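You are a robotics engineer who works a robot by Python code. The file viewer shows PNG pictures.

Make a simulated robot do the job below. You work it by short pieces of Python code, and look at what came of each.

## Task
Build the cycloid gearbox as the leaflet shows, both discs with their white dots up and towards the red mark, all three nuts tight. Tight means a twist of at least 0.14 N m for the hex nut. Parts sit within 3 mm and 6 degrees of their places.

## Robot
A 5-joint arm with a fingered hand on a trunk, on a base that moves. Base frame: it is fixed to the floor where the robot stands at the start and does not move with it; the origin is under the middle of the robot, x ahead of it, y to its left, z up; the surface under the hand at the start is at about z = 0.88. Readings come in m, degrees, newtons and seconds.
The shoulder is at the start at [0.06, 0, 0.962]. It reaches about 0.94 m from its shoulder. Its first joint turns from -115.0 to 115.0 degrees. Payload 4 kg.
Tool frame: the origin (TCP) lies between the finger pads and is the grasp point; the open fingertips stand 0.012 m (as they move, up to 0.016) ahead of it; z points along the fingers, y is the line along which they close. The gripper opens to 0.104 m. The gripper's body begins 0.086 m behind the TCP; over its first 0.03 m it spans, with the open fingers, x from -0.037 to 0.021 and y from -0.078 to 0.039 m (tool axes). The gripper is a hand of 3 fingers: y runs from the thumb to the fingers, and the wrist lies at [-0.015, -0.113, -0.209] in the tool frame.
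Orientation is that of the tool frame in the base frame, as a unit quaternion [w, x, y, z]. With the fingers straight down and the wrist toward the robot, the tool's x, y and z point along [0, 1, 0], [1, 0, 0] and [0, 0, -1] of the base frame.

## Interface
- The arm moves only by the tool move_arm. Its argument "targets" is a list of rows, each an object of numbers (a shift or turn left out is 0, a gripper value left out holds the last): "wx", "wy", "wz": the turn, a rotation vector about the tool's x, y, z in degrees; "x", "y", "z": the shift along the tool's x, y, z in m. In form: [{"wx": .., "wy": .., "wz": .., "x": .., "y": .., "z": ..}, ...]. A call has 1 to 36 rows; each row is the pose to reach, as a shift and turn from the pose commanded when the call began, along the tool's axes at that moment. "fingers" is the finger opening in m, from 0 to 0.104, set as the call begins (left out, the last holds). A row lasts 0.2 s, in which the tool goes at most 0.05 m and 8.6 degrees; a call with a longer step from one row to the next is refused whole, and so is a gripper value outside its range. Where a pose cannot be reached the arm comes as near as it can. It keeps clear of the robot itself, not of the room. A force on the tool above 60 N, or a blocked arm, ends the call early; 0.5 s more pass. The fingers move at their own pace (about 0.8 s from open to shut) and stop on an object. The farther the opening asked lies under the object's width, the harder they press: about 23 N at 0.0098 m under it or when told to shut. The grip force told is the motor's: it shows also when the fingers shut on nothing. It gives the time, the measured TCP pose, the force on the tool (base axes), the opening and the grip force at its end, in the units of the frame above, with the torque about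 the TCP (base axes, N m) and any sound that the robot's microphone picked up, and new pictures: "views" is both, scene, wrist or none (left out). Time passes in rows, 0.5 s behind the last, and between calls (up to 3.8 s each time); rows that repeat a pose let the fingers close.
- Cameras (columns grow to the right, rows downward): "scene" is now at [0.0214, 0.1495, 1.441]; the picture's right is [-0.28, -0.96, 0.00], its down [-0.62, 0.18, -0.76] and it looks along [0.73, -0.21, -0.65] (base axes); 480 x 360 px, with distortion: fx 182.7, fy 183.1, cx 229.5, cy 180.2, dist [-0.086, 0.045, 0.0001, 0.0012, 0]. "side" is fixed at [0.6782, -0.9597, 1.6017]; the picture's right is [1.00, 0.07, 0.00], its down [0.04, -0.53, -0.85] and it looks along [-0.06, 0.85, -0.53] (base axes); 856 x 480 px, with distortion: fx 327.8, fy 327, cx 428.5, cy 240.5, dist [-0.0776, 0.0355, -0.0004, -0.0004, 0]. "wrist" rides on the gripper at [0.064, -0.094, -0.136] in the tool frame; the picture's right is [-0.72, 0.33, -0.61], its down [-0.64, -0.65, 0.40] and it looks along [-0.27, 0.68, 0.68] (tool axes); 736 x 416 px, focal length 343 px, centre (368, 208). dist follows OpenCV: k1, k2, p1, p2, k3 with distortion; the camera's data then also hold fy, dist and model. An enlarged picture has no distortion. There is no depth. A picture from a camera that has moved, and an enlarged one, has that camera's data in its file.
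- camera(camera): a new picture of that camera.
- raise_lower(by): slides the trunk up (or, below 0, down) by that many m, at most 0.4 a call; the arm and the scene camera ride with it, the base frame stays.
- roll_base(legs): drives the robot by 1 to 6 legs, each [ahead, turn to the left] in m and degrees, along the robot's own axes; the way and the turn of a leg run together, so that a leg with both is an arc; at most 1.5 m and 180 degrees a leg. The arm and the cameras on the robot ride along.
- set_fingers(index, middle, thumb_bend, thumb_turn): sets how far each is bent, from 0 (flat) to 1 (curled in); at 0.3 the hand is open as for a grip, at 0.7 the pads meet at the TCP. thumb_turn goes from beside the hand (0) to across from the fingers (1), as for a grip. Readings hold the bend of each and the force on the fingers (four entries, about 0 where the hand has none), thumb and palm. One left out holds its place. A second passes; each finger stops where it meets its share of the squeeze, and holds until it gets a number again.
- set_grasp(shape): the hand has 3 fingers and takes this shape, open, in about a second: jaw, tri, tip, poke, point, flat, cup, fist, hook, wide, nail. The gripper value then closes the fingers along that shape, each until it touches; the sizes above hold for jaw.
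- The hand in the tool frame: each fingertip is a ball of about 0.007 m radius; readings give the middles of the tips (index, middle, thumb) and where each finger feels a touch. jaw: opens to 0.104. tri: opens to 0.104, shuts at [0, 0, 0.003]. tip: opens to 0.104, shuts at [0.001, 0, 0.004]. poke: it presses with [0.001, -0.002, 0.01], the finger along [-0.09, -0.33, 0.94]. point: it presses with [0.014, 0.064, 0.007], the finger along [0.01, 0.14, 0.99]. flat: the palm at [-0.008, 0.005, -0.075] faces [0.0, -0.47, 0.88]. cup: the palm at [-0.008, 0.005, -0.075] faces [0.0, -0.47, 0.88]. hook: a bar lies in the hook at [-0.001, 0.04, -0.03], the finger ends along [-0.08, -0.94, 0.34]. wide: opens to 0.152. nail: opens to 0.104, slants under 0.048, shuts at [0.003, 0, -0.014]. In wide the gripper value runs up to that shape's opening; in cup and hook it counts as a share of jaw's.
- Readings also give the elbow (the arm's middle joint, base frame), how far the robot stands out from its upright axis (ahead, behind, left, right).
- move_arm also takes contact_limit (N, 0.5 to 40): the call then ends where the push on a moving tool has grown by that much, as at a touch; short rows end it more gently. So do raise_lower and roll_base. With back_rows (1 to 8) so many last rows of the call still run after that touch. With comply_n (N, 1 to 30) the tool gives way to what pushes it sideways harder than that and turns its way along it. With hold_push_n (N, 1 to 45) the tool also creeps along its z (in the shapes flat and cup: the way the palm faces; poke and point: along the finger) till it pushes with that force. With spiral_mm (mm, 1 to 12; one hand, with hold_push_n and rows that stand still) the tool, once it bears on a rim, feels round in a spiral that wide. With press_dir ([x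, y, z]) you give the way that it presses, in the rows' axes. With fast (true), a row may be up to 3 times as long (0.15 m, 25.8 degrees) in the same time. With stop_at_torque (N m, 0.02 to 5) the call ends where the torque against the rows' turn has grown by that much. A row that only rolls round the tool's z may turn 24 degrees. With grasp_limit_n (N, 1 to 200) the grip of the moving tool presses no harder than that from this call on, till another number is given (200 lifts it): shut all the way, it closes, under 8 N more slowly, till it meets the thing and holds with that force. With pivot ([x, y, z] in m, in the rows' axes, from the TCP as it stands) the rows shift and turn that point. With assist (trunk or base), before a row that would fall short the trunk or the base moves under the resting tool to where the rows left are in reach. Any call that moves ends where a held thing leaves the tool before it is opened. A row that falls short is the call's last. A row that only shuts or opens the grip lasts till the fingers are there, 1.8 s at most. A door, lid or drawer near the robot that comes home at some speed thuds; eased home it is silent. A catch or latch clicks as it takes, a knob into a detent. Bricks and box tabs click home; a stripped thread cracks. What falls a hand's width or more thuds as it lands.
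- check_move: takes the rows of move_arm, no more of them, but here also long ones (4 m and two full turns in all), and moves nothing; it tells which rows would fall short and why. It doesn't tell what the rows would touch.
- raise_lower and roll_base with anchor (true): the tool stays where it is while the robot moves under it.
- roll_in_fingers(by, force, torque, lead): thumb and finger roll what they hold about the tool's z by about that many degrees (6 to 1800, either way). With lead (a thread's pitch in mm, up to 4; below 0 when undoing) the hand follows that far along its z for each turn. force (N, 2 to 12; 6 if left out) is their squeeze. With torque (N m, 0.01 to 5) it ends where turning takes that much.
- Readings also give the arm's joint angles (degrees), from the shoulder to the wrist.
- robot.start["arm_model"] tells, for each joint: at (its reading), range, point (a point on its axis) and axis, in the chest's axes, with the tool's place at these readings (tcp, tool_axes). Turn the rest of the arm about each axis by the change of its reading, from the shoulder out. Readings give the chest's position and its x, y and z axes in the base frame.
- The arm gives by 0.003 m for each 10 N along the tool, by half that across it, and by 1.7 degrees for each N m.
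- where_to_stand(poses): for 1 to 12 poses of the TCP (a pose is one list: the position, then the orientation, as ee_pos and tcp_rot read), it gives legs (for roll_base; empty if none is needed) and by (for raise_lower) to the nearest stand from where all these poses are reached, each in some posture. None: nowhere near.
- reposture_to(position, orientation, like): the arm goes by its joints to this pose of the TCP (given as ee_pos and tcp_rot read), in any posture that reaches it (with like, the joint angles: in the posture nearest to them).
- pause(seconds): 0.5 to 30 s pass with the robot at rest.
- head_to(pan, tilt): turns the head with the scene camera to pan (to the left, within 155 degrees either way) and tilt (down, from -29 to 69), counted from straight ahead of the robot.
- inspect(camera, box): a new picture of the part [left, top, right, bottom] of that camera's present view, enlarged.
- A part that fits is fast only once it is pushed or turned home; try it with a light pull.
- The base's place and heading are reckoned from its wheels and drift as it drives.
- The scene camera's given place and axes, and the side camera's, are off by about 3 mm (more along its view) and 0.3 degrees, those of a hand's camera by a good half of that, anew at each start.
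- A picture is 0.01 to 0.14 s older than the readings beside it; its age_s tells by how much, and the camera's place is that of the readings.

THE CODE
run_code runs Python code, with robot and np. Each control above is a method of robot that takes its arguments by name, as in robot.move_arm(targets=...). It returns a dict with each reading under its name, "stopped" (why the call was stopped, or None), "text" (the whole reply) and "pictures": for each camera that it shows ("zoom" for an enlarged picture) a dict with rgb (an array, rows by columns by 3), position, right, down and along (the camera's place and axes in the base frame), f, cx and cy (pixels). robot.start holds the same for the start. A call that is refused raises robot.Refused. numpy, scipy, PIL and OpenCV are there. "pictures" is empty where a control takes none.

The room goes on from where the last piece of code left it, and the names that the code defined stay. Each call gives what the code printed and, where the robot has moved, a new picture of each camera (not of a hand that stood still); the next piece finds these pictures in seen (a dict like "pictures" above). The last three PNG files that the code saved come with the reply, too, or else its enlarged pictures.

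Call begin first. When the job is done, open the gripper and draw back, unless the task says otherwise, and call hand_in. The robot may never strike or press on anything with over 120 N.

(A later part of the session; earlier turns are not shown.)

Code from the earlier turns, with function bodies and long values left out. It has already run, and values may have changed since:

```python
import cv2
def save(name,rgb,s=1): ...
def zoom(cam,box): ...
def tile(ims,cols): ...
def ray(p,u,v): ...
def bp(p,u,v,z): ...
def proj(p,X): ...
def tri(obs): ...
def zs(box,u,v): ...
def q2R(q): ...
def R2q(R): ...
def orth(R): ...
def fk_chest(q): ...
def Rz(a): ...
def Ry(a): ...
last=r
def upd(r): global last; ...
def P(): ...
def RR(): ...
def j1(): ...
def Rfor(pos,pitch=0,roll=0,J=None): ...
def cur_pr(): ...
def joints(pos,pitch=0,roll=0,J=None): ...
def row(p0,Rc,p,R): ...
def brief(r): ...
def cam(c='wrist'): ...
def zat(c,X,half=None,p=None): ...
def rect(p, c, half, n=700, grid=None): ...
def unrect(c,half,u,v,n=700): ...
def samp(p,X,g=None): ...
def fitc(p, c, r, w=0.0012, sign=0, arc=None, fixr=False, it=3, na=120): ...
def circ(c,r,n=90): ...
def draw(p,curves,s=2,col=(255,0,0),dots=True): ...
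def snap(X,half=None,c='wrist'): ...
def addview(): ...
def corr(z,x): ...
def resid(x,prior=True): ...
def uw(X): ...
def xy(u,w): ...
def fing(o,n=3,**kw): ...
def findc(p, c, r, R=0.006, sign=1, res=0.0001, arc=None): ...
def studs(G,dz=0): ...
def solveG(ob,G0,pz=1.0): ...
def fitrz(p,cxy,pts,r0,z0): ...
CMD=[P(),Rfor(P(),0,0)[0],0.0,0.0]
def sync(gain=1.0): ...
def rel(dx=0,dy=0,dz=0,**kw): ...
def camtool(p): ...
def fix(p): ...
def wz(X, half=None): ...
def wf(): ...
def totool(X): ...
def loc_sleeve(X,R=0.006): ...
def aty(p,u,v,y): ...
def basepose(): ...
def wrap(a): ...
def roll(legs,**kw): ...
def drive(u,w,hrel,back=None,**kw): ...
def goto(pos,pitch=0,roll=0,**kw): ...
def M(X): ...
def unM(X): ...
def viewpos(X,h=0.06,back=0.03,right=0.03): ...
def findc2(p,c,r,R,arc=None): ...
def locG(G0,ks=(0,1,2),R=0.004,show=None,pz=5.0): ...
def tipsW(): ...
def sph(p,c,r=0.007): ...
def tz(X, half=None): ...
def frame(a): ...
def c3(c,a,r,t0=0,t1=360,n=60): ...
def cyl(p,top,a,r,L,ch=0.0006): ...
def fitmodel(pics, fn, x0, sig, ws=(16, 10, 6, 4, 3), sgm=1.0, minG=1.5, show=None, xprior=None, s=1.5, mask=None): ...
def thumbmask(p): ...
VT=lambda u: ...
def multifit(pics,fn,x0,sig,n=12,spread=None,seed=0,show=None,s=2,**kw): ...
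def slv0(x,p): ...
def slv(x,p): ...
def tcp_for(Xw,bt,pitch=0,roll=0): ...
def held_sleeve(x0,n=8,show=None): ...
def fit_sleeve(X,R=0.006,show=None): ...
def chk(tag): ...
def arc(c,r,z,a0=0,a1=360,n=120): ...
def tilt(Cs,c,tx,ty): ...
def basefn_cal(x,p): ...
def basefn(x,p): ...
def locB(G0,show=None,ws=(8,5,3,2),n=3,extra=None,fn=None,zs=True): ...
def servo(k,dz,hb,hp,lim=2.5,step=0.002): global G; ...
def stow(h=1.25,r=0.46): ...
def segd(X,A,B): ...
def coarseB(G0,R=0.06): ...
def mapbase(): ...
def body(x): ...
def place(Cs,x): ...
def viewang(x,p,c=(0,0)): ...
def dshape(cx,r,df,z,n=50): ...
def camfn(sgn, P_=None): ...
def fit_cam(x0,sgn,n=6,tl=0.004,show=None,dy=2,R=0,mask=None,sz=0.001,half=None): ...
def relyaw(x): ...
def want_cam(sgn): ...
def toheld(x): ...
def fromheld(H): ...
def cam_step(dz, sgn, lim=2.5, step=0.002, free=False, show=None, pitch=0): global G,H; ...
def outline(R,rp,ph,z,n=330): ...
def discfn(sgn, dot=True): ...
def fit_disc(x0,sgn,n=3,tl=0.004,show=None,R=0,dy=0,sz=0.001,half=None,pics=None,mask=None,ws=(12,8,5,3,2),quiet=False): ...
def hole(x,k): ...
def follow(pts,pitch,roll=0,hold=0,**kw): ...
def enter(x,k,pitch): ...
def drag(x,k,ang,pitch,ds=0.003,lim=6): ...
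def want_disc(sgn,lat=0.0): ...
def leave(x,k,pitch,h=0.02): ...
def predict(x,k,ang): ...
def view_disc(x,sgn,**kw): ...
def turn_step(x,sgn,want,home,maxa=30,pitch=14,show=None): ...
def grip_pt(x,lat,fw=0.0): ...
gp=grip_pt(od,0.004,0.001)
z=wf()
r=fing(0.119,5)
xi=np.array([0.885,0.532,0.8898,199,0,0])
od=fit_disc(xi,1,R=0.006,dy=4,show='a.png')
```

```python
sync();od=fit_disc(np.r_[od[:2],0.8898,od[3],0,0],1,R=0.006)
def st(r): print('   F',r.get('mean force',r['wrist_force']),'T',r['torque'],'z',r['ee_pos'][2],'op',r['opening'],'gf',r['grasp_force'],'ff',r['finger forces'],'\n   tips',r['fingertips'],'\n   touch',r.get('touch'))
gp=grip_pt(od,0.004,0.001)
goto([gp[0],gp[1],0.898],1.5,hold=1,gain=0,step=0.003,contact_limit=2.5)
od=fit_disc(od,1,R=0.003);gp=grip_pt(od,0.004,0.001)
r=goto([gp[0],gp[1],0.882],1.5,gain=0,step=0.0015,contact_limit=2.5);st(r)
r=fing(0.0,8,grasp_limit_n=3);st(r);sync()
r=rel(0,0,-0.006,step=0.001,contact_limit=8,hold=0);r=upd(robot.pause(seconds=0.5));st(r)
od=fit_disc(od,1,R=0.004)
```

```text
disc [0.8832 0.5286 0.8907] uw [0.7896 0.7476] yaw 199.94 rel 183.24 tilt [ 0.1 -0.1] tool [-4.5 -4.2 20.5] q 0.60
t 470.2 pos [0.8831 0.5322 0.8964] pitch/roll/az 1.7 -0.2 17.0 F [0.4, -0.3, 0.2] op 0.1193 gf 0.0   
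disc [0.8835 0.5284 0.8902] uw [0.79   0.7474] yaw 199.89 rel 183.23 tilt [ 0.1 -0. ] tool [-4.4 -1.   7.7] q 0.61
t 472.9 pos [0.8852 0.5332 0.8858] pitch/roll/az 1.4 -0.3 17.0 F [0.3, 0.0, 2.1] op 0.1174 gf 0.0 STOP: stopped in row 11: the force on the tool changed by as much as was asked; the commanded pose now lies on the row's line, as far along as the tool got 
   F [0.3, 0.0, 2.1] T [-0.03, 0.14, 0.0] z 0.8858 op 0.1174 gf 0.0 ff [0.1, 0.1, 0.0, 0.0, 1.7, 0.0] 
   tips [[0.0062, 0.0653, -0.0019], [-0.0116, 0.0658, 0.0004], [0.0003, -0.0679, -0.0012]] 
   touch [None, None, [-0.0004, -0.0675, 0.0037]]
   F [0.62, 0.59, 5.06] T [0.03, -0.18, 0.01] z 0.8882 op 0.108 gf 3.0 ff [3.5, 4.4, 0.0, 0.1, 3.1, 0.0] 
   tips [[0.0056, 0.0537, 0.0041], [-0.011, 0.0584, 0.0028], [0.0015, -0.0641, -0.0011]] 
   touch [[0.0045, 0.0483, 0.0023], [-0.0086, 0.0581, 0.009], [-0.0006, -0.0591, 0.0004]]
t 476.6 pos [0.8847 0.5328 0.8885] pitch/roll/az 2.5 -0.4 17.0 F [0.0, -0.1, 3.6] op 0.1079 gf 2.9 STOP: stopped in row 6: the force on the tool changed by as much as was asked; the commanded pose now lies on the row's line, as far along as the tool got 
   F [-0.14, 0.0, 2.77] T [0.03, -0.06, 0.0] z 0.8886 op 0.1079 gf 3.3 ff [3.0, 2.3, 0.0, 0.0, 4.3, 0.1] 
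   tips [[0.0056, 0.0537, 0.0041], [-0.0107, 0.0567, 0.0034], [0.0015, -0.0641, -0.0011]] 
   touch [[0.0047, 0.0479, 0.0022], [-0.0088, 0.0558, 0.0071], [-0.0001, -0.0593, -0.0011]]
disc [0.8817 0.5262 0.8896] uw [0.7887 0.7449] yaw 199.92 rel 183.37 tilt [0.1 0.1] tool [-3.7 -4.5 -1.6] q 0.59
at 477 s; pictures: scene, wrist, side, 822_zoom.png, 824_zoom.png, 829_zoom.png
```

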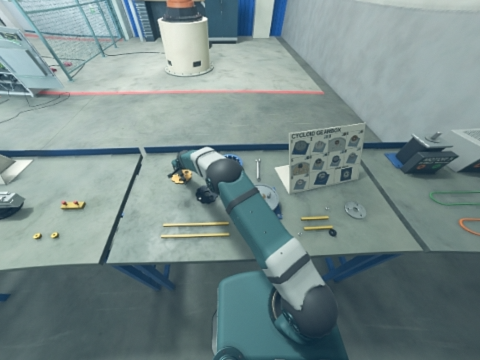

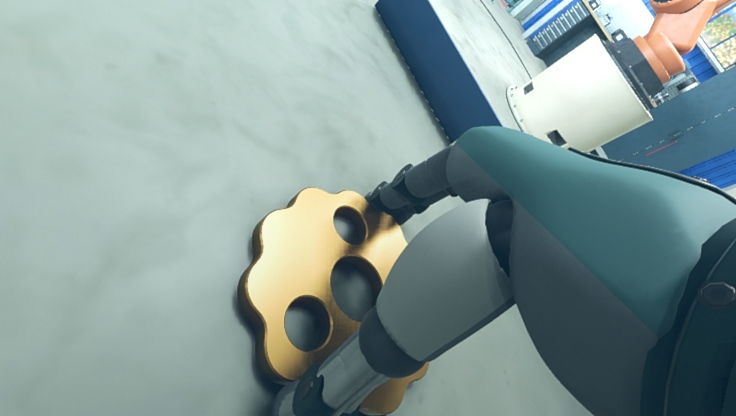

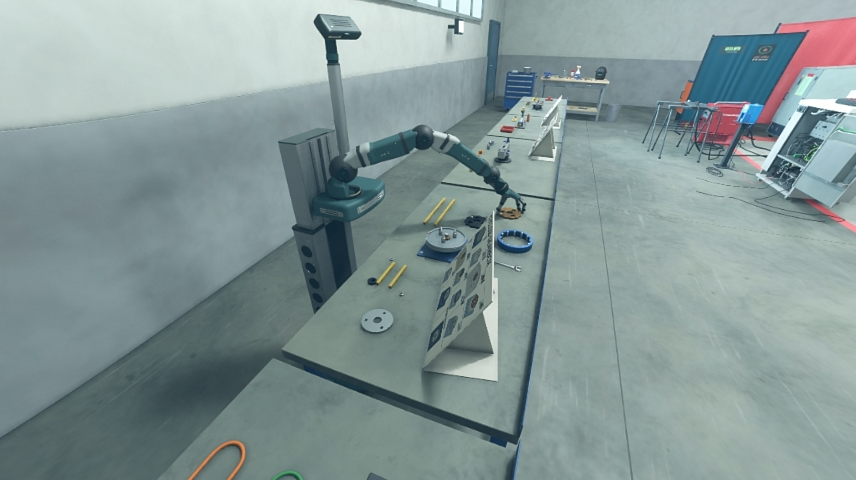

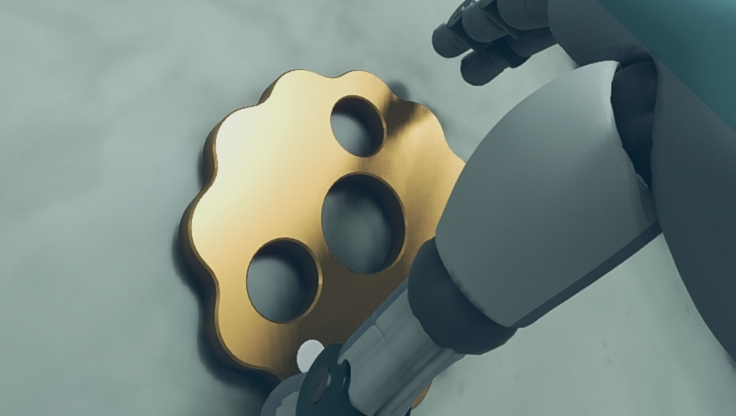

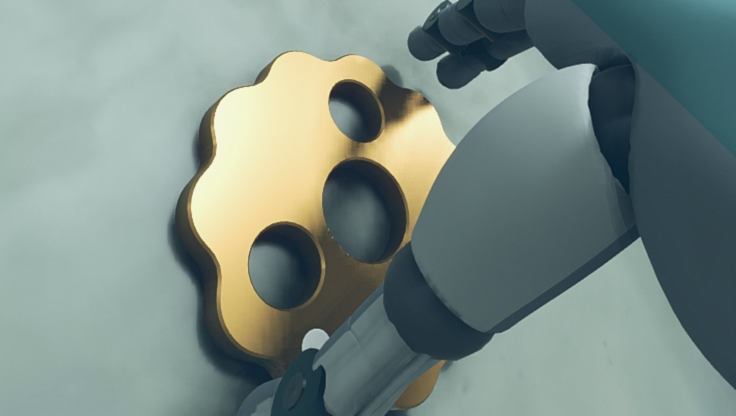

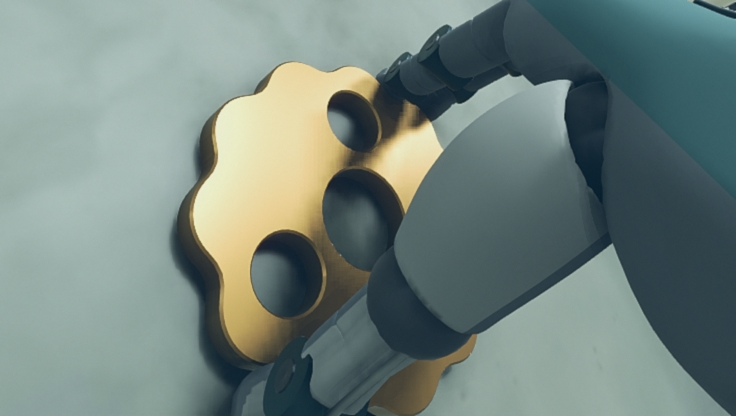

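```python
def depth(x):
    R,t=body(x);return [round(float(-(w_-t)@R[:,2])*1e3,1) for w_ in tipsW()]
for f_ in (7,12):
    r=fing(0.0,4,grasp_limit_n=f_);st(r);sync()
    od=fit_disc(od,1,R=0.004,tl=0.02,sz=0.002);print('depth',depth(od))
r=rel(0,0,0.006,step=0.0015,hold=3);st(r)
xi=od.copy();xi[2]+=0.005;od=fit_disc(xi,1,tl=0.05,sz=0.003,n=5,R=0.004,show='a.png');print('depth',depth(od))
save('b.png',zat('side',P(),72)['rgb'])
```

```text
F [-1.55, -0.21, 3.88] T [-0.04, 0.11, 0.0] z 0.8896 op 0.1046 gf 7.2 ff [2.7, 3.6, 0.0, 0.0, 10.1, 0.0] 
   tips [[0.0056, 0.0537, 0.0041], [-0.0113, 0.0572, 0.0041], [0.0008, -0.062, -0.0002]] 
   touch [[0.0053, 0.0483, 0.0018], [-0.0093, 0.0537, 0.0054], [0.0, -0.0568, -0.0014]]
disc [0.8815 0.5277 0.8905] uw [0.7882 0.7462] yaw 199.93 rel 183.27 tilt [0.4 0.2] tool [-3.7 -3.5 -1. ] q 0.57
depth [3.0, 2.7, 3.1]
   F [-2.7, -0.14, 4.41] T [-0.06, 0.22, -0.04] z 0.8898 op 0.0942 gf 12.6 ff [6.0, 6.7, 0.0, 0.0, 16.5, 0.1] 
   tips [[0.0062, 0.0529, 0.0054], [-0.0113, 0.0572, 0.0041], [0.001, -0.0626, 0.0012]] 
   touch [[0.0056, 0.0481, 0.0019], [-0.0086, 0.0535, 0.0038], [-0.001, -0.0564, -0.0022]]
disc [0.8813 0.5277 0.8905] uw [0.788  0.7461] yaw 199.81 rel 183.15 tilt [0.6 0.3] tool [-3.7 -3.5 -0.8] q 0.59
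depth [4.3, 2.6, 4.3]
t 480.4 pos [0.8855 0.533  0.8897] pitch/roll/az 2.1 -0.3 16.9 F [-0.39, 0.33, -4.55] op 0.0938 gf 11.5   
!! short: [] [ 0.0019  0.0008 -0.0061]
   F [-0.39, 0.33, -4.55] T [-0.02, 0.02, -0.03] z 0.8897 op 0.0938 gf 11.5 ff [8.0, 8.1, 0.0, 0.1, 16.3, 0.1] 
   tips [[0.0061, 0.0537, 0.0047], [-0.0112, 0.0592, 0.0043], [0.0016, -0.0596, 0.0013]] 
   touch [[0.0053, 0.0503, 0.0015], [-0.0092, 0.0547, 0.0033], [-0.0001, -0.0553, 0.0003]]
disc [0.8846 0.5288 0.8896] uw [0.7909 0.7481] yaw 200.04 rel 183.38 tilt [ 1.2 -0.1] tool [-3.7 -2.1  0. ] q 0.59
depth [3.3, 2.3, 3.1]
at 480 s; pictures: scene, wrist, side, a.png, b.png
```

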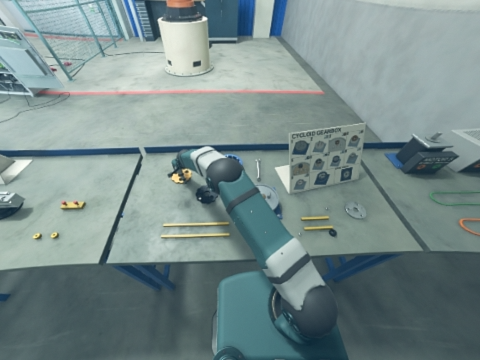

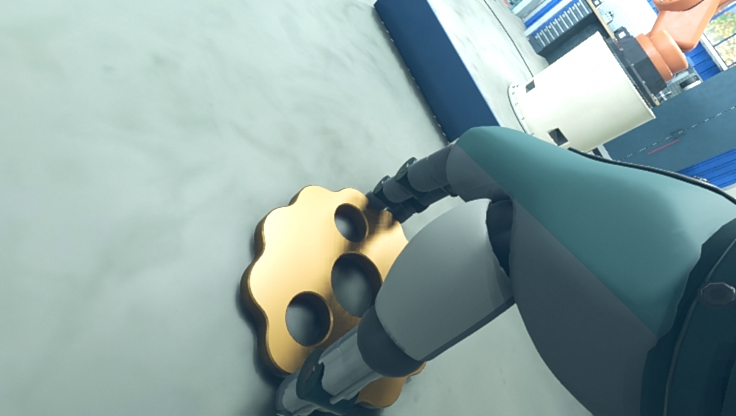

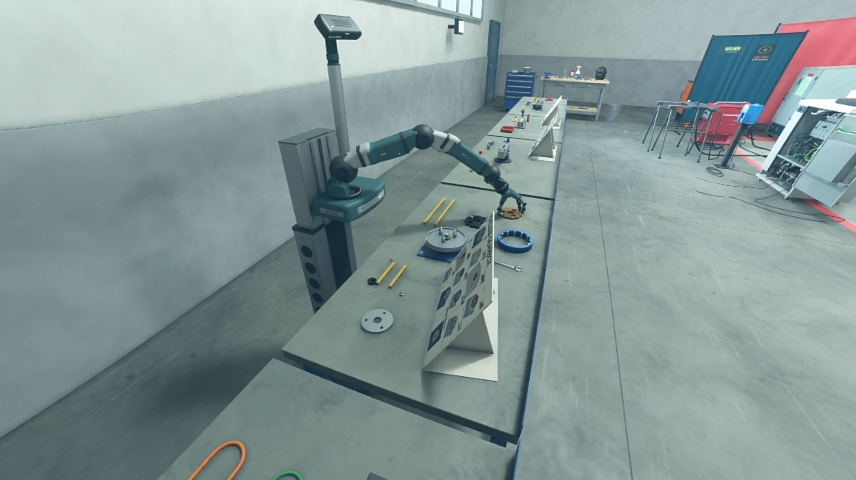

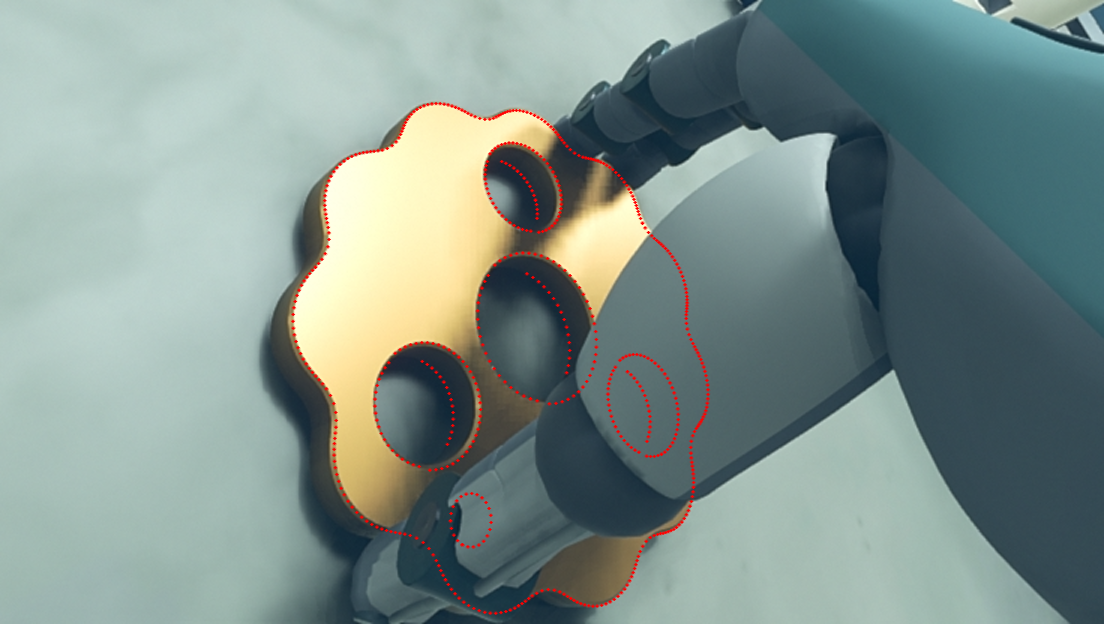

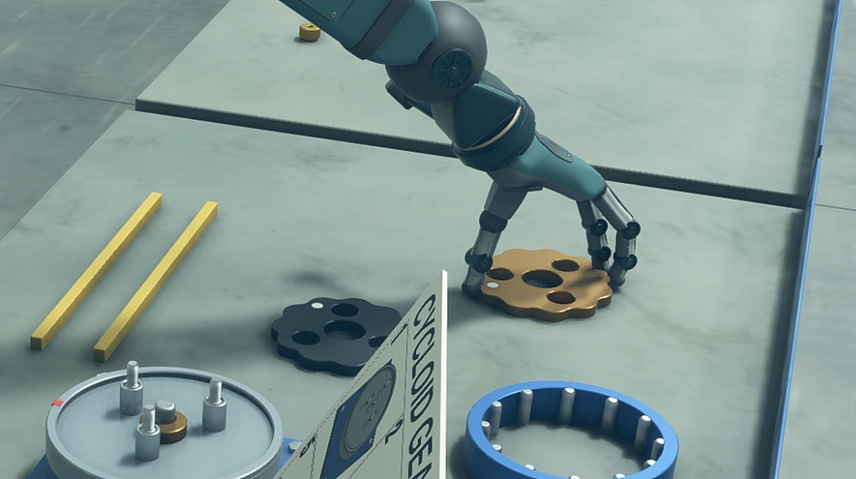

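```python
H=toheld(od)
r=rel(0,0,0.006,step=0.0015,hold=3);st(r);sync()
od=fit_disc(fromheld(H),1,tl=0.05,sz=0.003,n=5);H=toheld(od);print('depth',depth(od))
r=upd(robot.pause(seconds=8));st(r)
od=fit_disc(fromheld(H),1,tl=0.05,sz=0.003,n=5,show='a.png');H=toheld(od);print('depth',depth(od))
```

```text
t 481.9 pos [0.8865 0.5332 0.8974] pitch/roll/az 2.3 -0.3 16.9 F [-0.24, 0.13, -6.4] op 0.103 gf 11.5   
   F [-0.24, 0.13, -6.4] T [0.02, 0.0, 0.02] z 0.8974 op 0.103 gf 11.5 ff [6.0, 6.1, 0.0, 0.1, 11.4, 0.0] 
   tips [[0.0058, 0.0529, 0.0045], [-0.011, 0.0575, 0.0036], [-0.0002, -0.0621, 0.0003]] 
   touch [[0.0053, 0.0484, 0.0032], [-0.0088, 0.0534, 0.0035], [-0.0005, -0.0565, 0.0011]]
disc [0.8842 0.5281 0.8958] uw [0.7907 0.7474] yaw -159.61 rel 183.76 tilt [5.3 0.6] tool [-4.2 -3.7  1.4] q 0.57
depth [2.7, 0.1, 0.5]
   F [-0.24, -0.43, 1.19] T [-0.01, -0.02, -0.01] z 0.9002 op 0.0 gf 11.9 ff [0.1, 0.2, 0.0, 0.1, 0.0, 0.0] 
   tips [[0.0049, 0.0026, 0.004], [-0.0111, 0.0011, 0.0032], [-0.0011, -0.0047, 0.0026]] 
   touch None
disc [0.8857 0.5281 0.8934] uw [0.7921 0.7477] yaw -160.80 rel 182.58 tilt [7.1 1.9] tool [-4.6 -2.4  3.9] q 0.26
depth [1.1, -1.7, -0.8]
at 490 s; pictures: scene, wrist, side, a.png
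```

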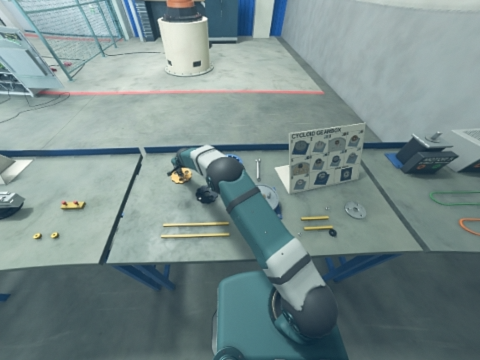

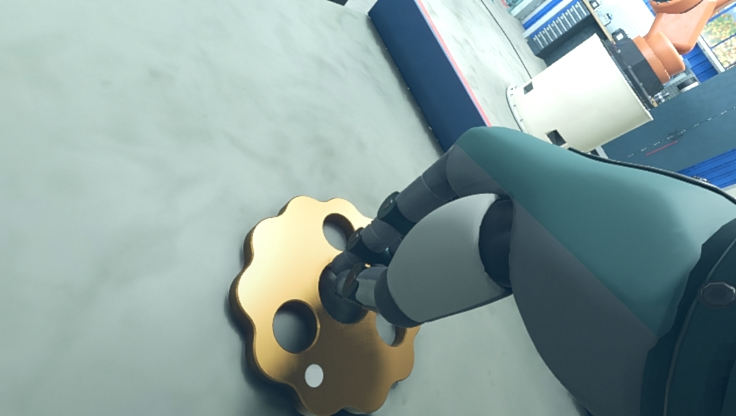

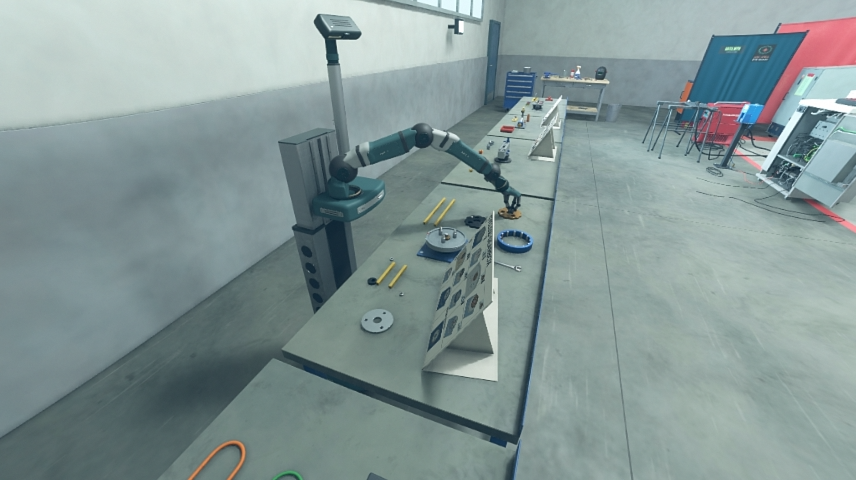

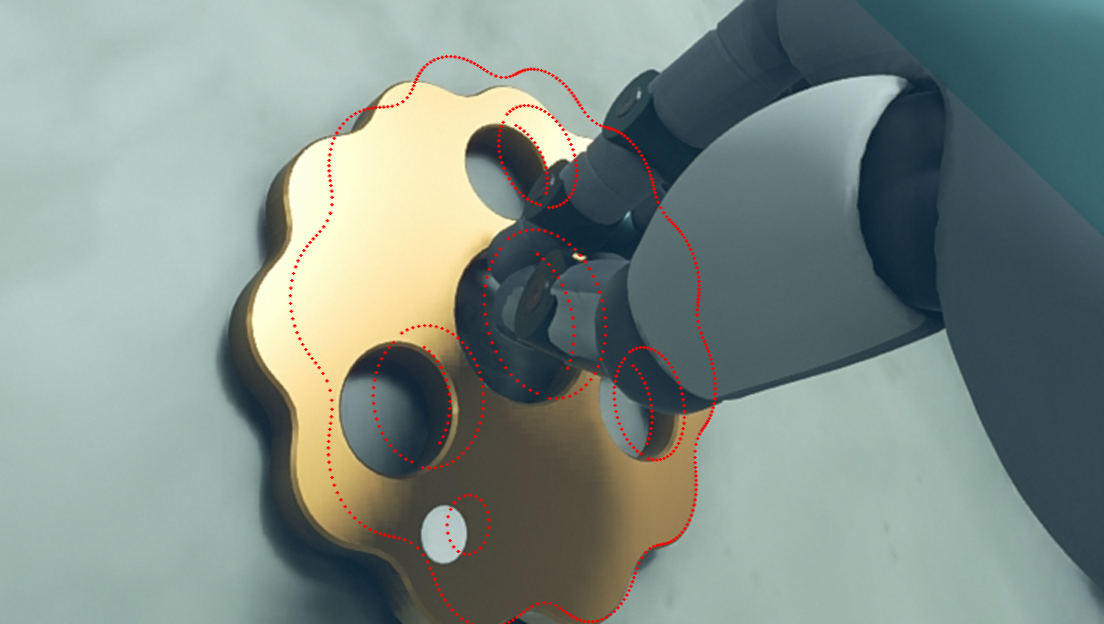

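```python
sync();rel(0,0,0.03,step=0.008)
fing(0.119,6);rel(0,0,0.002,hold=2);sync()
od=fit_disc(np.array([0.884,0.528,0.8898,200,0,0]),1,R=0.008,dy=4)
def grab_disc(x,sgn,lat=0.0012,pitch=2.0,fw=0.002,op=0.119):
    gp=grip_pt(x,lat,fw);goto([gp[0],gp[1],0.912],pitch,hold=1,gain=0)
    x=fit_disc(x,sgn,R=0.004);gp=grip_pt(x,lat,fw)
    goto([gp[0],gp[1],0.896],pitch,hold=1,gain=0,step=0.003,contact_limit=2.5)
    x=fit_disc(x,sgn,R=0.003);gp=grip_pt(x,lat,fw)
    r=goto([gp[0],gp[1],0.882],pitch,gain=0,step=0.0015,contact_limit=2.5);st(r)
    r=fing(0.0,8,grasp_limit_n=3);sync()
    r=rel(0,0,-0.006,step=0.001,contact_limit=8,quiet=True);r=upd(robot.pause(seconds=0.5));st(r);sync()
    x=fit_disc(x,sgn,R=0.005,sz=0.002);print('depth',depth(x));return x
od=grab_disc(od,1)
for f_ in (10,200):
    r=fing(0.0,4,grasp_limit_n=f_);st(r);sync()
    od=fit_disc(od,1,R=0.004,tl=0.02,sz=0.002);print('depth',depth(od))
```

```text
t 490.6 pos [0.8854 0.5324 0.9002] pitch/roll/az 2.3 -0.4 17.0 F [-0.7, -0.9, 0.3] op 0.0 gf 11.8 STOP: stopped in row 2: the held thing left the tool; the commanded pose is now the measured one 
t 493.6 pos [0.8867 0.5319 0.9029] pitch/roll/az 2.3 -0.5 16.9 F [0.09, 0.04, 0.1] op 0.1169 gf 0.1   
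disc [0.8915 0.5313 0.8902] uw [0.7969 0.7523] yaw 199.09 rel 182.37 tilt [ 0.3 -0.3] tool [-2.   3.9 12.9] q 0.66
t 494.3 pos [0.8922 0.533  0.9106] pitch/roll/az 1.8 0.2 16.8 F [-0.3, 0.5, -1.1] op 0.1169 gf 0.1   
disc [0.8918 0.5311 0.8904] uw [0.7972 0.7521] yaw 199.19 rel 182.51 tilt [ 0.3 -0.4] tool [-1.5 -2.6 21.5] q 0.65
t 495.9 pos [0.8937 0.533  0.8947] pitch/roll/az 1.9 0.1 16.8 F [0.0, -0.1, -0.4] op 0.1169 gf 0.1   
disc [0.8912 0.531  0.8906] uw [0.7967 0.7519] yaw 199.09 rel 182.39 tilt [ 0.2 -0.3] tool [-1.1 -2.8  5.3] q 0.62
t 498.4 pos [0.8911 0.5331 0.8859] pitch/roll/az 1.7 0.2 16.9 F [-0.2, -0.1, 0.8] op 0.1184 gf 0.1 STOP: stopped in row 10: the force on the tool changed by as much as was asked; the commanded pose now lies on the row's line, as far along as the tool got 
   F [-0.2, -0.1, 0.8] T [-0.01, 0.04, 0.0] z 0.8859 op 0.1184 gf 0.1 ff [0.0, 0.0, 0.1, 0.0, 1.4, 0.0] 
   tips [[0.0058, 0.0661, -0.001], [-0.0109, 0.0659, 0.0001], [-0.0001, -0.0674, -0.0031]] 
   touch [None, None, [-0.0001, -0.0673, 0.004]]
   F [-2.22, -0.27, 2.95] T [-0.02, 0.12, 0.03] z 0.8896 op 0.0962 gf 3.0 ff [4.0, 0.9, 0.0, 0.0, 7.4, 0.0] 
   tips [[0.006, 0.0568, 0.003], [-0.0108, 0.0605, 0.0025], [0.0002, -0.062, 0.0007]] 
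   touch [[0.0043, 0.0511, 0.0003], [-0.0086, 0.0548, 0.0034], [-0.0015, -0.0584, 0.0009]]
disc [0.8923 0.5307 0.8908] uw [0.7978 0.752 ] yaw 198.89 rel 182.30 tilt [ 0.2 -0.2] tool [-1.7 -1.1 -1.3] q 0.58
depth [2.7, 2.0, 3.6]
   F [-0.14, 1.36, 3.84] T [-0.06, 0.16, -0.1] z 0.8878 op 0.102 gf 10.1 ff [7.4, 4.1, 0.0, 0.0, 10.6, 0.0] 
   tips [[0.0063, 0.0551, 0.0031], [-0.0103, 0.0592, 0.0021], [0.0002, -0.062, 0.0007]] 
   touch [[0.0042, 0.0509, 0.0022], [-0.009, 0.0583, 0.0079], [-0.0012, -0.0572, -0.0013]]
disc [0.8903 0.5309 0.8888] uw [0.7958 0.7516] yaw 198.95 rel 182.33 tilt [0.6 0.1] tool [-1.6 -2.  -1.1] q 0.59
depth [2.5, 1.3, 3.7]
   F [0.03, 2.27, 4.87] T [-0.11, 0.13, -0.06] z 0.8883 op 0.0999 gf 23.0 ff [16.0, 10.3, 0.0, 0.1, 21.6, 0.1] 
   tips [[0.0071, 0.0534, 0.0046], [-0.0106, 0.0577, 0.0043], [-0.0006, -0.0607, 0.0015]] 
   touch [[0.0049, 0.05, 0.0035], [-0.01, 0.0561, 0.0059], [-0.0013, -0.0554, -0.0005]]
disc [0.8904 0.5303 0.889 ] uw [0.796 0.751] yaw 199.11 rel 182.53 tilt [0.6 0.2] tool [-2.1 -2.2 -0.7] q 0.59
depth [3.6, 3.0, 4.1]
at 505 s; pictures: scene, wrist, side, 857_zoom.png, 859_zoom.png, 861_zoom.png
```

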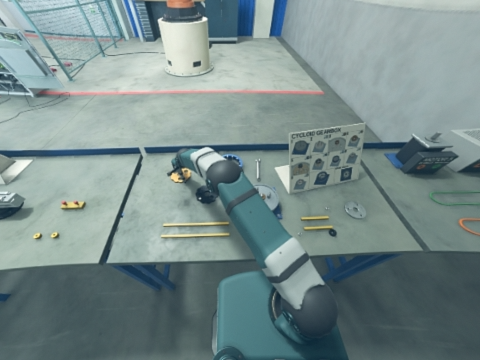

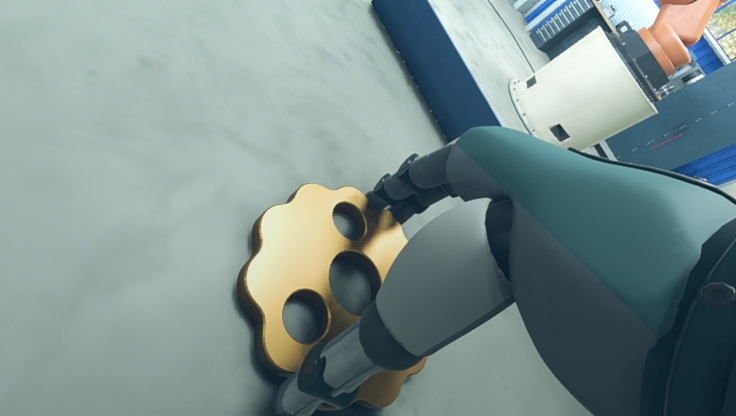

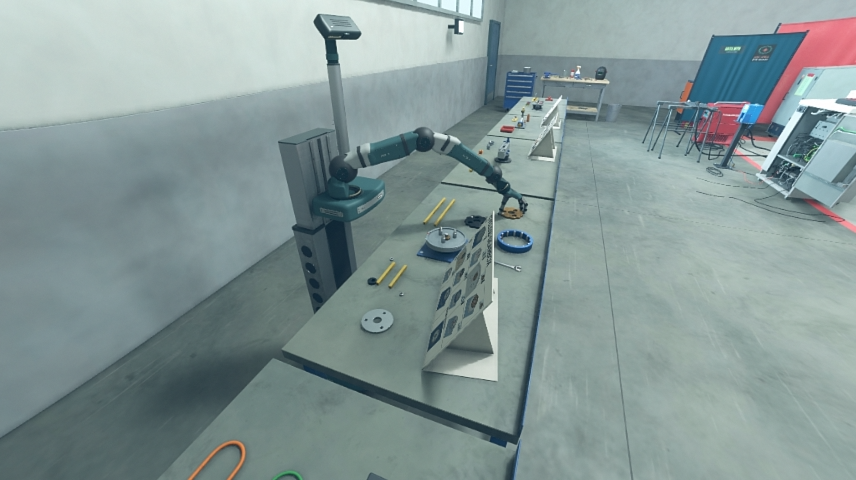

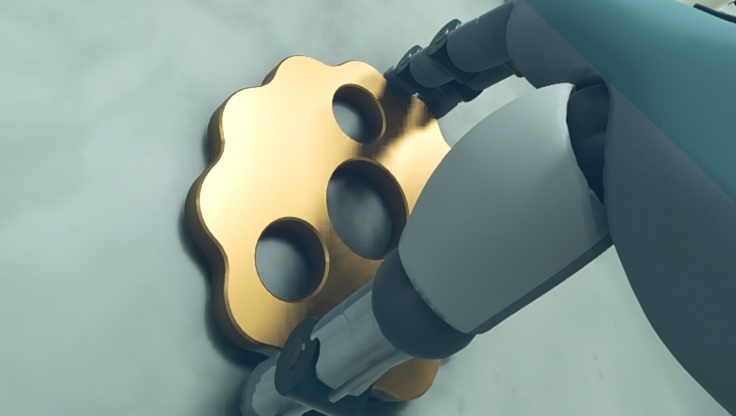

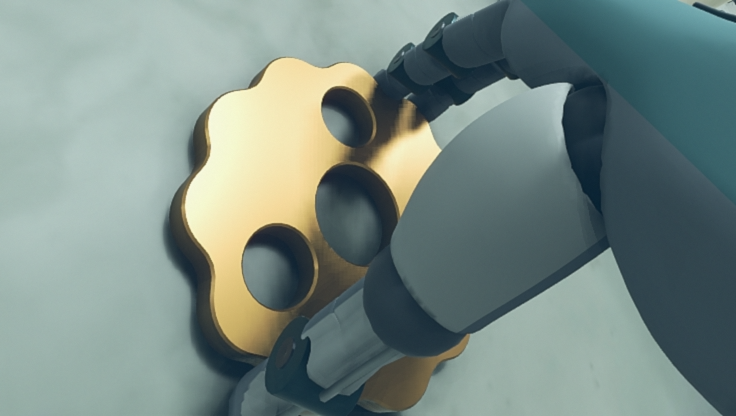

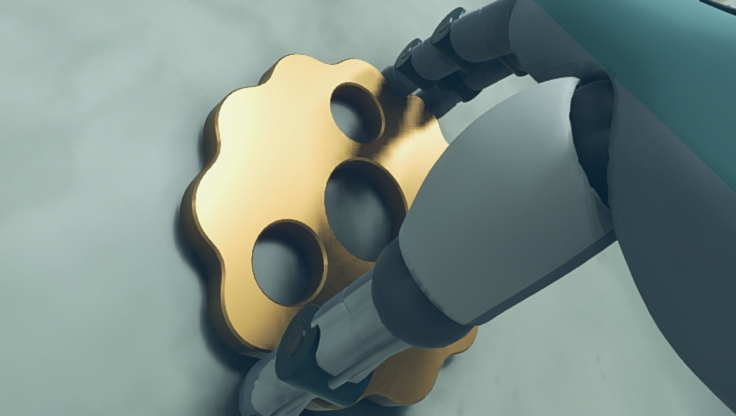

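```python
H=toheld(od)
r=rel(0,0,0.008,step=0.0015,hold=1);st(r);sync()
for i in range(5):
    od=fit_disc(fromheld(H),1,tl=0.05,sz=0.003,n=3,show='a.png');H=toheld(od);print('depth',depth(od),last['clock'])
    r=upd(robot.pause(seconds=1 if i<2 else 6));print(r['mean force'],r['finger forces'],r['ee_pos'],r['stopped'])
    if r['mean force'][2]>-2: break
od=fit_disc(fromheld(H),1,tl=0.05,sz=0.003,n=3,show='a.png');H=toheld(od);print('depth',depth(od),last['clock'])
```

```text
t 506.1 pos [0.8926 0.5319 0.8932] pitch/roll/az 1.6 0.1 16.8 F [0.0, -0.4, -5.3] op 0.1 gf 23.3   
   F [0.0, -0.4, -5.3] T [-0.03, -0.01, -0.01] z 0.8932 op 0.1 gf 23.3 ff [14.2, 7.2, 0.0, 0.1, 20.9, 0.0] 
   tips [[0.0071, 0.0534, 0.0046], [-0.0106, 0.0577, 0.0043], [-0.0012, -0.0615, 0.0015]] 
   touch [[0.005, 0.0491, 0.0028], [-0.0098, 0.0532, 0.0043], [-0.0023, -0.0553, 0.0011]]
disc [0.8912 0.5277 0.8921] uw [0.7975 0.7487] yaw -159.48 rel 184.00 tilt [ 1.4 -0.3] tool [-3.6 -2.6  1. ] q 0.52
depth [3.0, 2.3, 1.4] 506.1
[-0.28, -0.21, -5.19] [14.6, 7.4, 0.1, 0.0, 21.4, 0.0] [0.8927, 0.5324, 0.8937] None
disc [0.8912 0.5276 0.8919] uw [0.7975 0.7486] yaw -159.42 rel 184.06 tilt [ 1.6 -0.5] tool [-3.7 -2.6  1.2] q 0.54
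depth [3.0, 2.3, 0.0] 507.1
[0.22, -0.34, -4.9] [15.2, 7.5, 0.0, 0.0, 21.1, 0.0] [0.8917, 0.5333, 0.8937] None
disc [0.8909 0.5278 0.8919] uw [0.7972 0.7487] yaw -159.91 rel 183.55 tilt [ 1.6 -0.5] tool [-3.5 -2.9  1.2] q 0.55
depth [1.8, 2.3, 0.9] 508.1
[0.3, 0.11, -4.26] [15.1, 7.5, 0.0, 0.1, 21.1, 0.0] [0.8917, 0.5329, 0.8938] None
disc [0.8909 0.5279 0.8917] uw [0.7972 0.7488] yaw -160.08 rel 183.38 tilt [ 1.6 -0.6] tool [-3.4 -2.8  1.4] q 0.56
depth [1.7, 2.2, 0.7] 514.1
[0.01, 0.06, -4.08] [15.1, 7.5, 0.1, 0.0, 20.8, 0.0] [0.8916, 0.5333, 0.8938] None
disc [0.8909 0.5274 0.8917] uw [0.7974 0.7484] yaw -160.06 rel 183.43 tilt [ 1.4 -0.7] tool [-3.8 -2.9  1.4] q 0.54
depth [2.0, 2.3, 0.5] 520.1
[0.05, -0.18, -4.1] [15.7, 7.8, 0.1, 0.0, 21.3, 0.0] [0.8917, 0.5328, 0.8938] None
disc [0.8908 0.5277 0.8916] uw [0.7971 0.7486] yaw -159.98 rel 183.50 tilt [ 1.4 -0.7] tool [-3.5 -3.   1.5] q 0.54
depth [2.0, 2.2, 0.5] 526.1
at 526 s; pictures: scene, wrist, side, a.png
```

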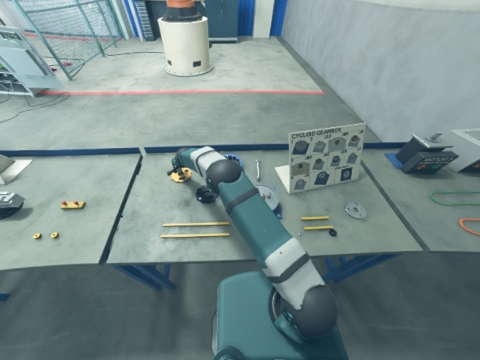

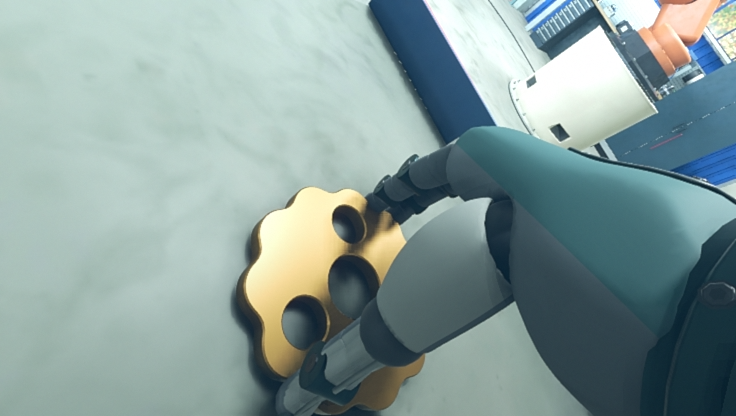

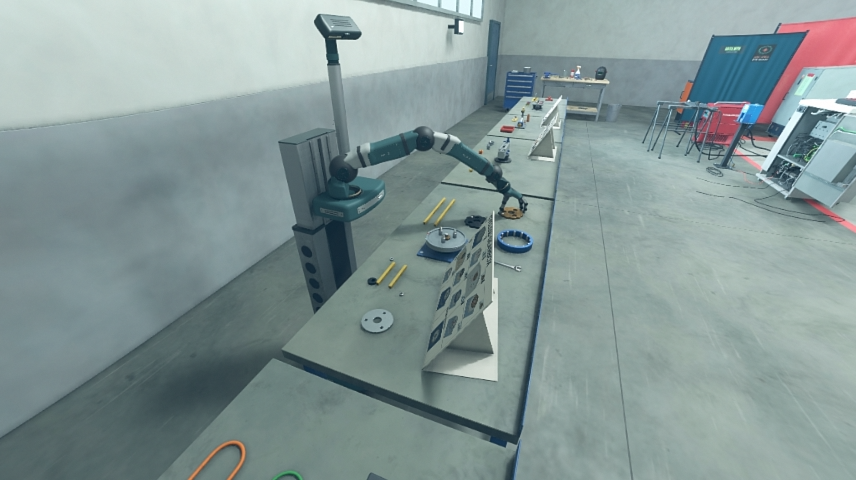

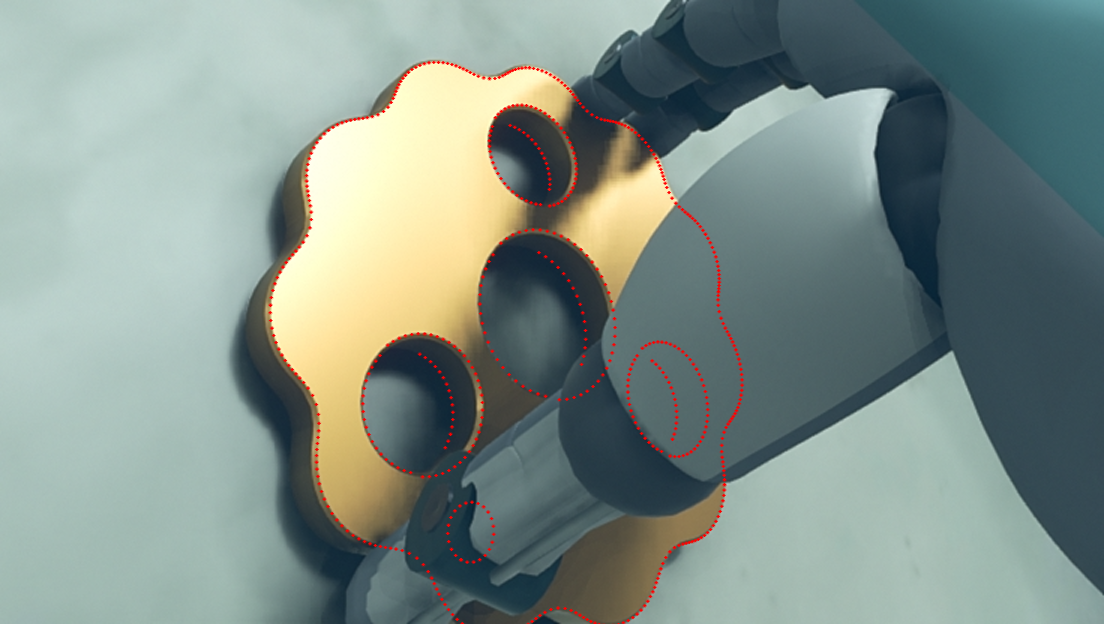

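```python
r=rel(0,0,0.005,step=0.0025);st(r);sync()
for i in range(8):
    od=fit_disc(fromheld(H),1,tl=0.05,sz=0.003,n=3,ws=(16,12,8,5,3,2));H=toheld(od);print('depth',depth(od),last['clock'])
    r=upd(robot.pause(seconds=0.5 if i<4 else 2));print(r['mean force'],r['torque'],r['finger forces'],r['ee_pos'],r['stopped'])
    if r['mean force'][2]>-2: break
save('a.png',zat('side',P(),72)['rgb'])
```

```text
t 527.3 pos [0.8926 0.5331 0.903 ] pitch/roll/az 1.6 0.1 16.8 F [-0.3, 0.5, 0.3] op 0.0238 gf 23.2 STOP: stopped in row 2: the held thing left the tool; the commanded pose is now the measured one 
   F [-0.3, 0.5, 0.3] T [-0.01, -0.02, -0.02] z 0.903 op 0.0238 gf 23.2 ff [0.1, 0.1, 0.1, 0.1, 0.1, 0.0] 
   tips [[0.0058, 0.0071, 0.0011], [-0.011, 0.019, 0.0006], [0.0021, -0.0017, -0.003]] 
   touch None
disc [0.8918 0.5276 0.8971] uw [0.7981 0.7488] yaw -162.57 rel 180.99 tilt [ 0.2 -0.8] tool [-5.1 -2.5  5.8] q 0.21
depth [-4.9, -5.5, -8.9] 527.3
[0.19, 0.11, -0.05] [0.0, 0.01, 0.01] [0.1, 0.1, 0.0, 0.0, 0.0, 0.0] [0.8927, 0.5333, 0.9028] None
at 529 s; pictures: scene, wrist, side, a.png
```

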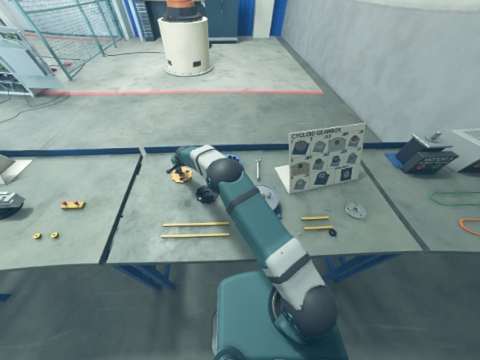

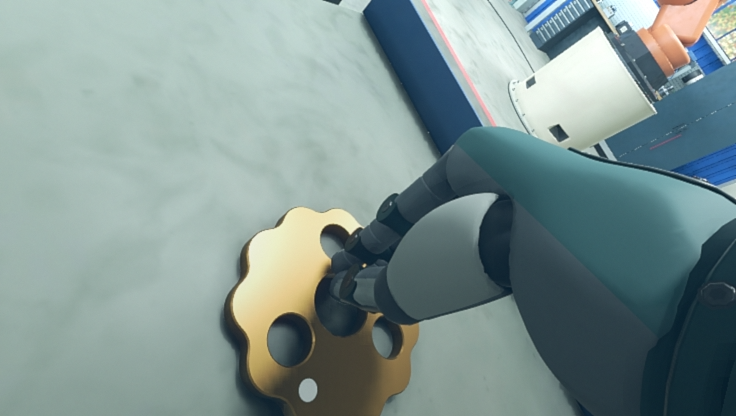

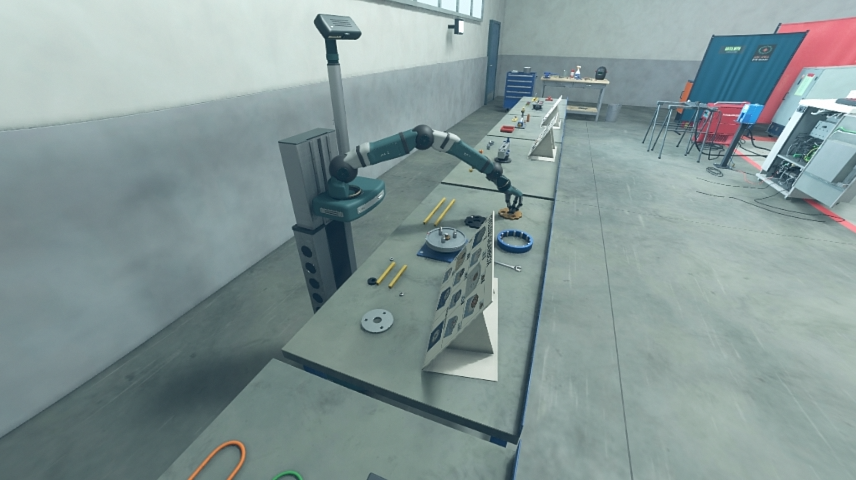

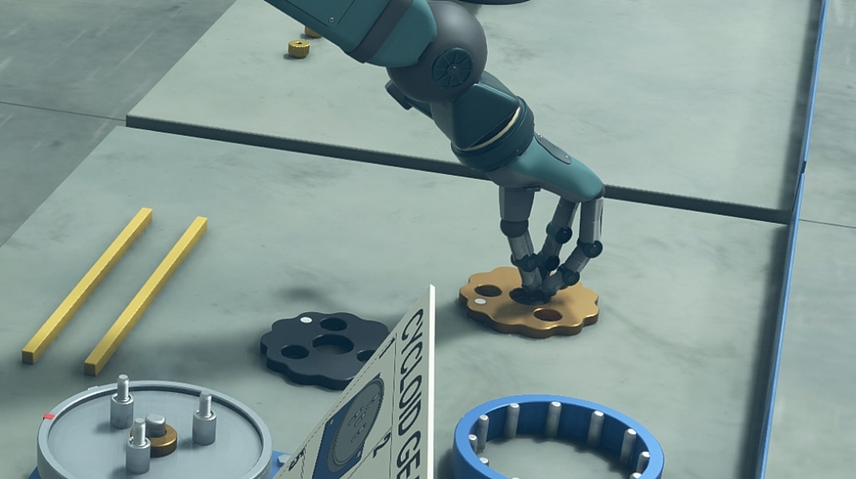

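```python
sync();r=rel(0,0,0.04,step=0.008)
if r['stopped']: rel(0,0,0.04,step=0.008)
J=j1();a_=np.radians(6.4)
goto(np.r_[J[:2]+0.62*np.array([np.cos(a_),np.sin(a_)]),1.10],0)
goto(np.r_[J[:2]+0.55*np.array([np.cos(a_),np.sin(a_)]),1.42],0,hold=2)
def sideview(lbl=''):
    z=zat('side',unM(P()+[0,0,0.04]),72);im=np.ascontiguousarray(z['rgb'][60:420,218:638]).copy();cv2.putText(im,lbl,(5,20),0,0.55,(255,0,0),1);return im
ims=[]
upd(robot.set_grasp(shape='jaw'))
for i,t in [(0.3,0.3),(0.2,0.4),(0.1,0.5),(0.0,0.6),(0.4,0.15),(0.5,0.0)]:
    r=upd(robot.set_fingers(index=i,middle=i,thumb_bend=t,thumb_turn=1.0));print(i,t,r['fingertips'],r['bend'],r['opening'],r['ee_pos']);ims.append(sideview('i %.2f t %.2f'%(i,t)))
upd(robot.set_grasp(shape='wide'));r=fing(0.152,4);print(r['fingertips']);ims.append(sideview('wide152'))
for t in (0.3,0.5):
    r=upd(robot.set_fingers(thumb_bend=t));print('wide +thumb',t,r['fingertips'],r['bend']);ims.append(sideview('wide t %.2f'%t))
save('a.png',tile(ims,3))
```

```text
t 530.1 pos [0.8918 0.5331 0.9433] pitch/roll/az 1.6 0.2 16.8 F [-0.4, 0.0, 0.2] op 0.0 gf 23.0   
t 532.5 pos [0.7858 0.3664 1.1024] pitch/roll/az -0.1 -0.1 4.9 F [-0.4, 0.4, -0.1] op 0.0 gf 23.1   
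t 535.4 pos [0.7139 0.3598 1.4212] pitch/roll/az 0.1 0.1 4.9 F [-0.14, 0.01, 0.27] op 0.0 gf 22.9   
0.3 0.3 [[0.0062, 0.055, 0.0039], [-0.0108, 0.059, 0.004], [0.0004, -0.0604, 0.0004]] [0.32, 0.3, 0.33, 0.97] 0.1 [0.7142, 0.3598, 1.421]
0.2 0.4 [[0.0084, 0.0731, -0.0045], [-0.0101, 0.0755, 0.0], [0.0004, -0.0473, 0.0033]] [0.19, 0.2, 0.34, 0.98] 0.1058 [0.7142, 0.3598, 1.421]
0.1 0.5 [[0.0082, 0.0858, -0.0142], [-0.01, 0.0923, -0.0057], [-0.0004, -0.0507, 0.0033]] [0.08, 0.1, 0.33, 1.0] 0.1233 [0.7142, 0.3598, 1.421]
0.0 0.6 [[0.0109, 0.0961, -0.0244], [-0.0113, 0.1056, -0.0195], [-0.0026, -0.0397, 0.0045]] [0.0, 0.0, 0.32, 1.0] 0.1253 [0.7142, 0.3598, 1.421]
0.4 0.15 [[0.006, 0.0533, 0.0031], [-0.0106, 0.0575, 0.0067], [-0.0002, -0.0706, -0.0034]] [0.35, 0.31, 0.07, 0.98] 0.1098 [0.7141, 0.3598, 1.421]
0.5 0.0 [[0.0058, 0.0332, 0.0042], [-0.011, 0.0346, 0.0045], [0.0026, -0.0776, -0.0066]] [0.5, 0.5, 0.0, 0.98] 0.0968 [0.7142, 0.3598, 1.421]
[[0.0062, 0.082, -0.0139], [-0.0108, 0.083, -0.0128], [-0.0002, -0.0829, -0.0147]]
wide +thumb 0.3 [[0.0062, 0.082, -0.0139], [-0.0108, 0.083, -0.0128], [-0.0166, -0.0571, -0.0009]] [0.14, 0.16, 0.33, 1.0]
wide +thumb 0.5 [[0.0062, 0.082, -0.0139], [-0.0108, 0.083, -0.0128], [-0.0143, -0.0476, 0.0023]] [0.14, 0.16, 0.33, 1.0]
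at 547 s; pictures: scene, wrist, side, a.png
```

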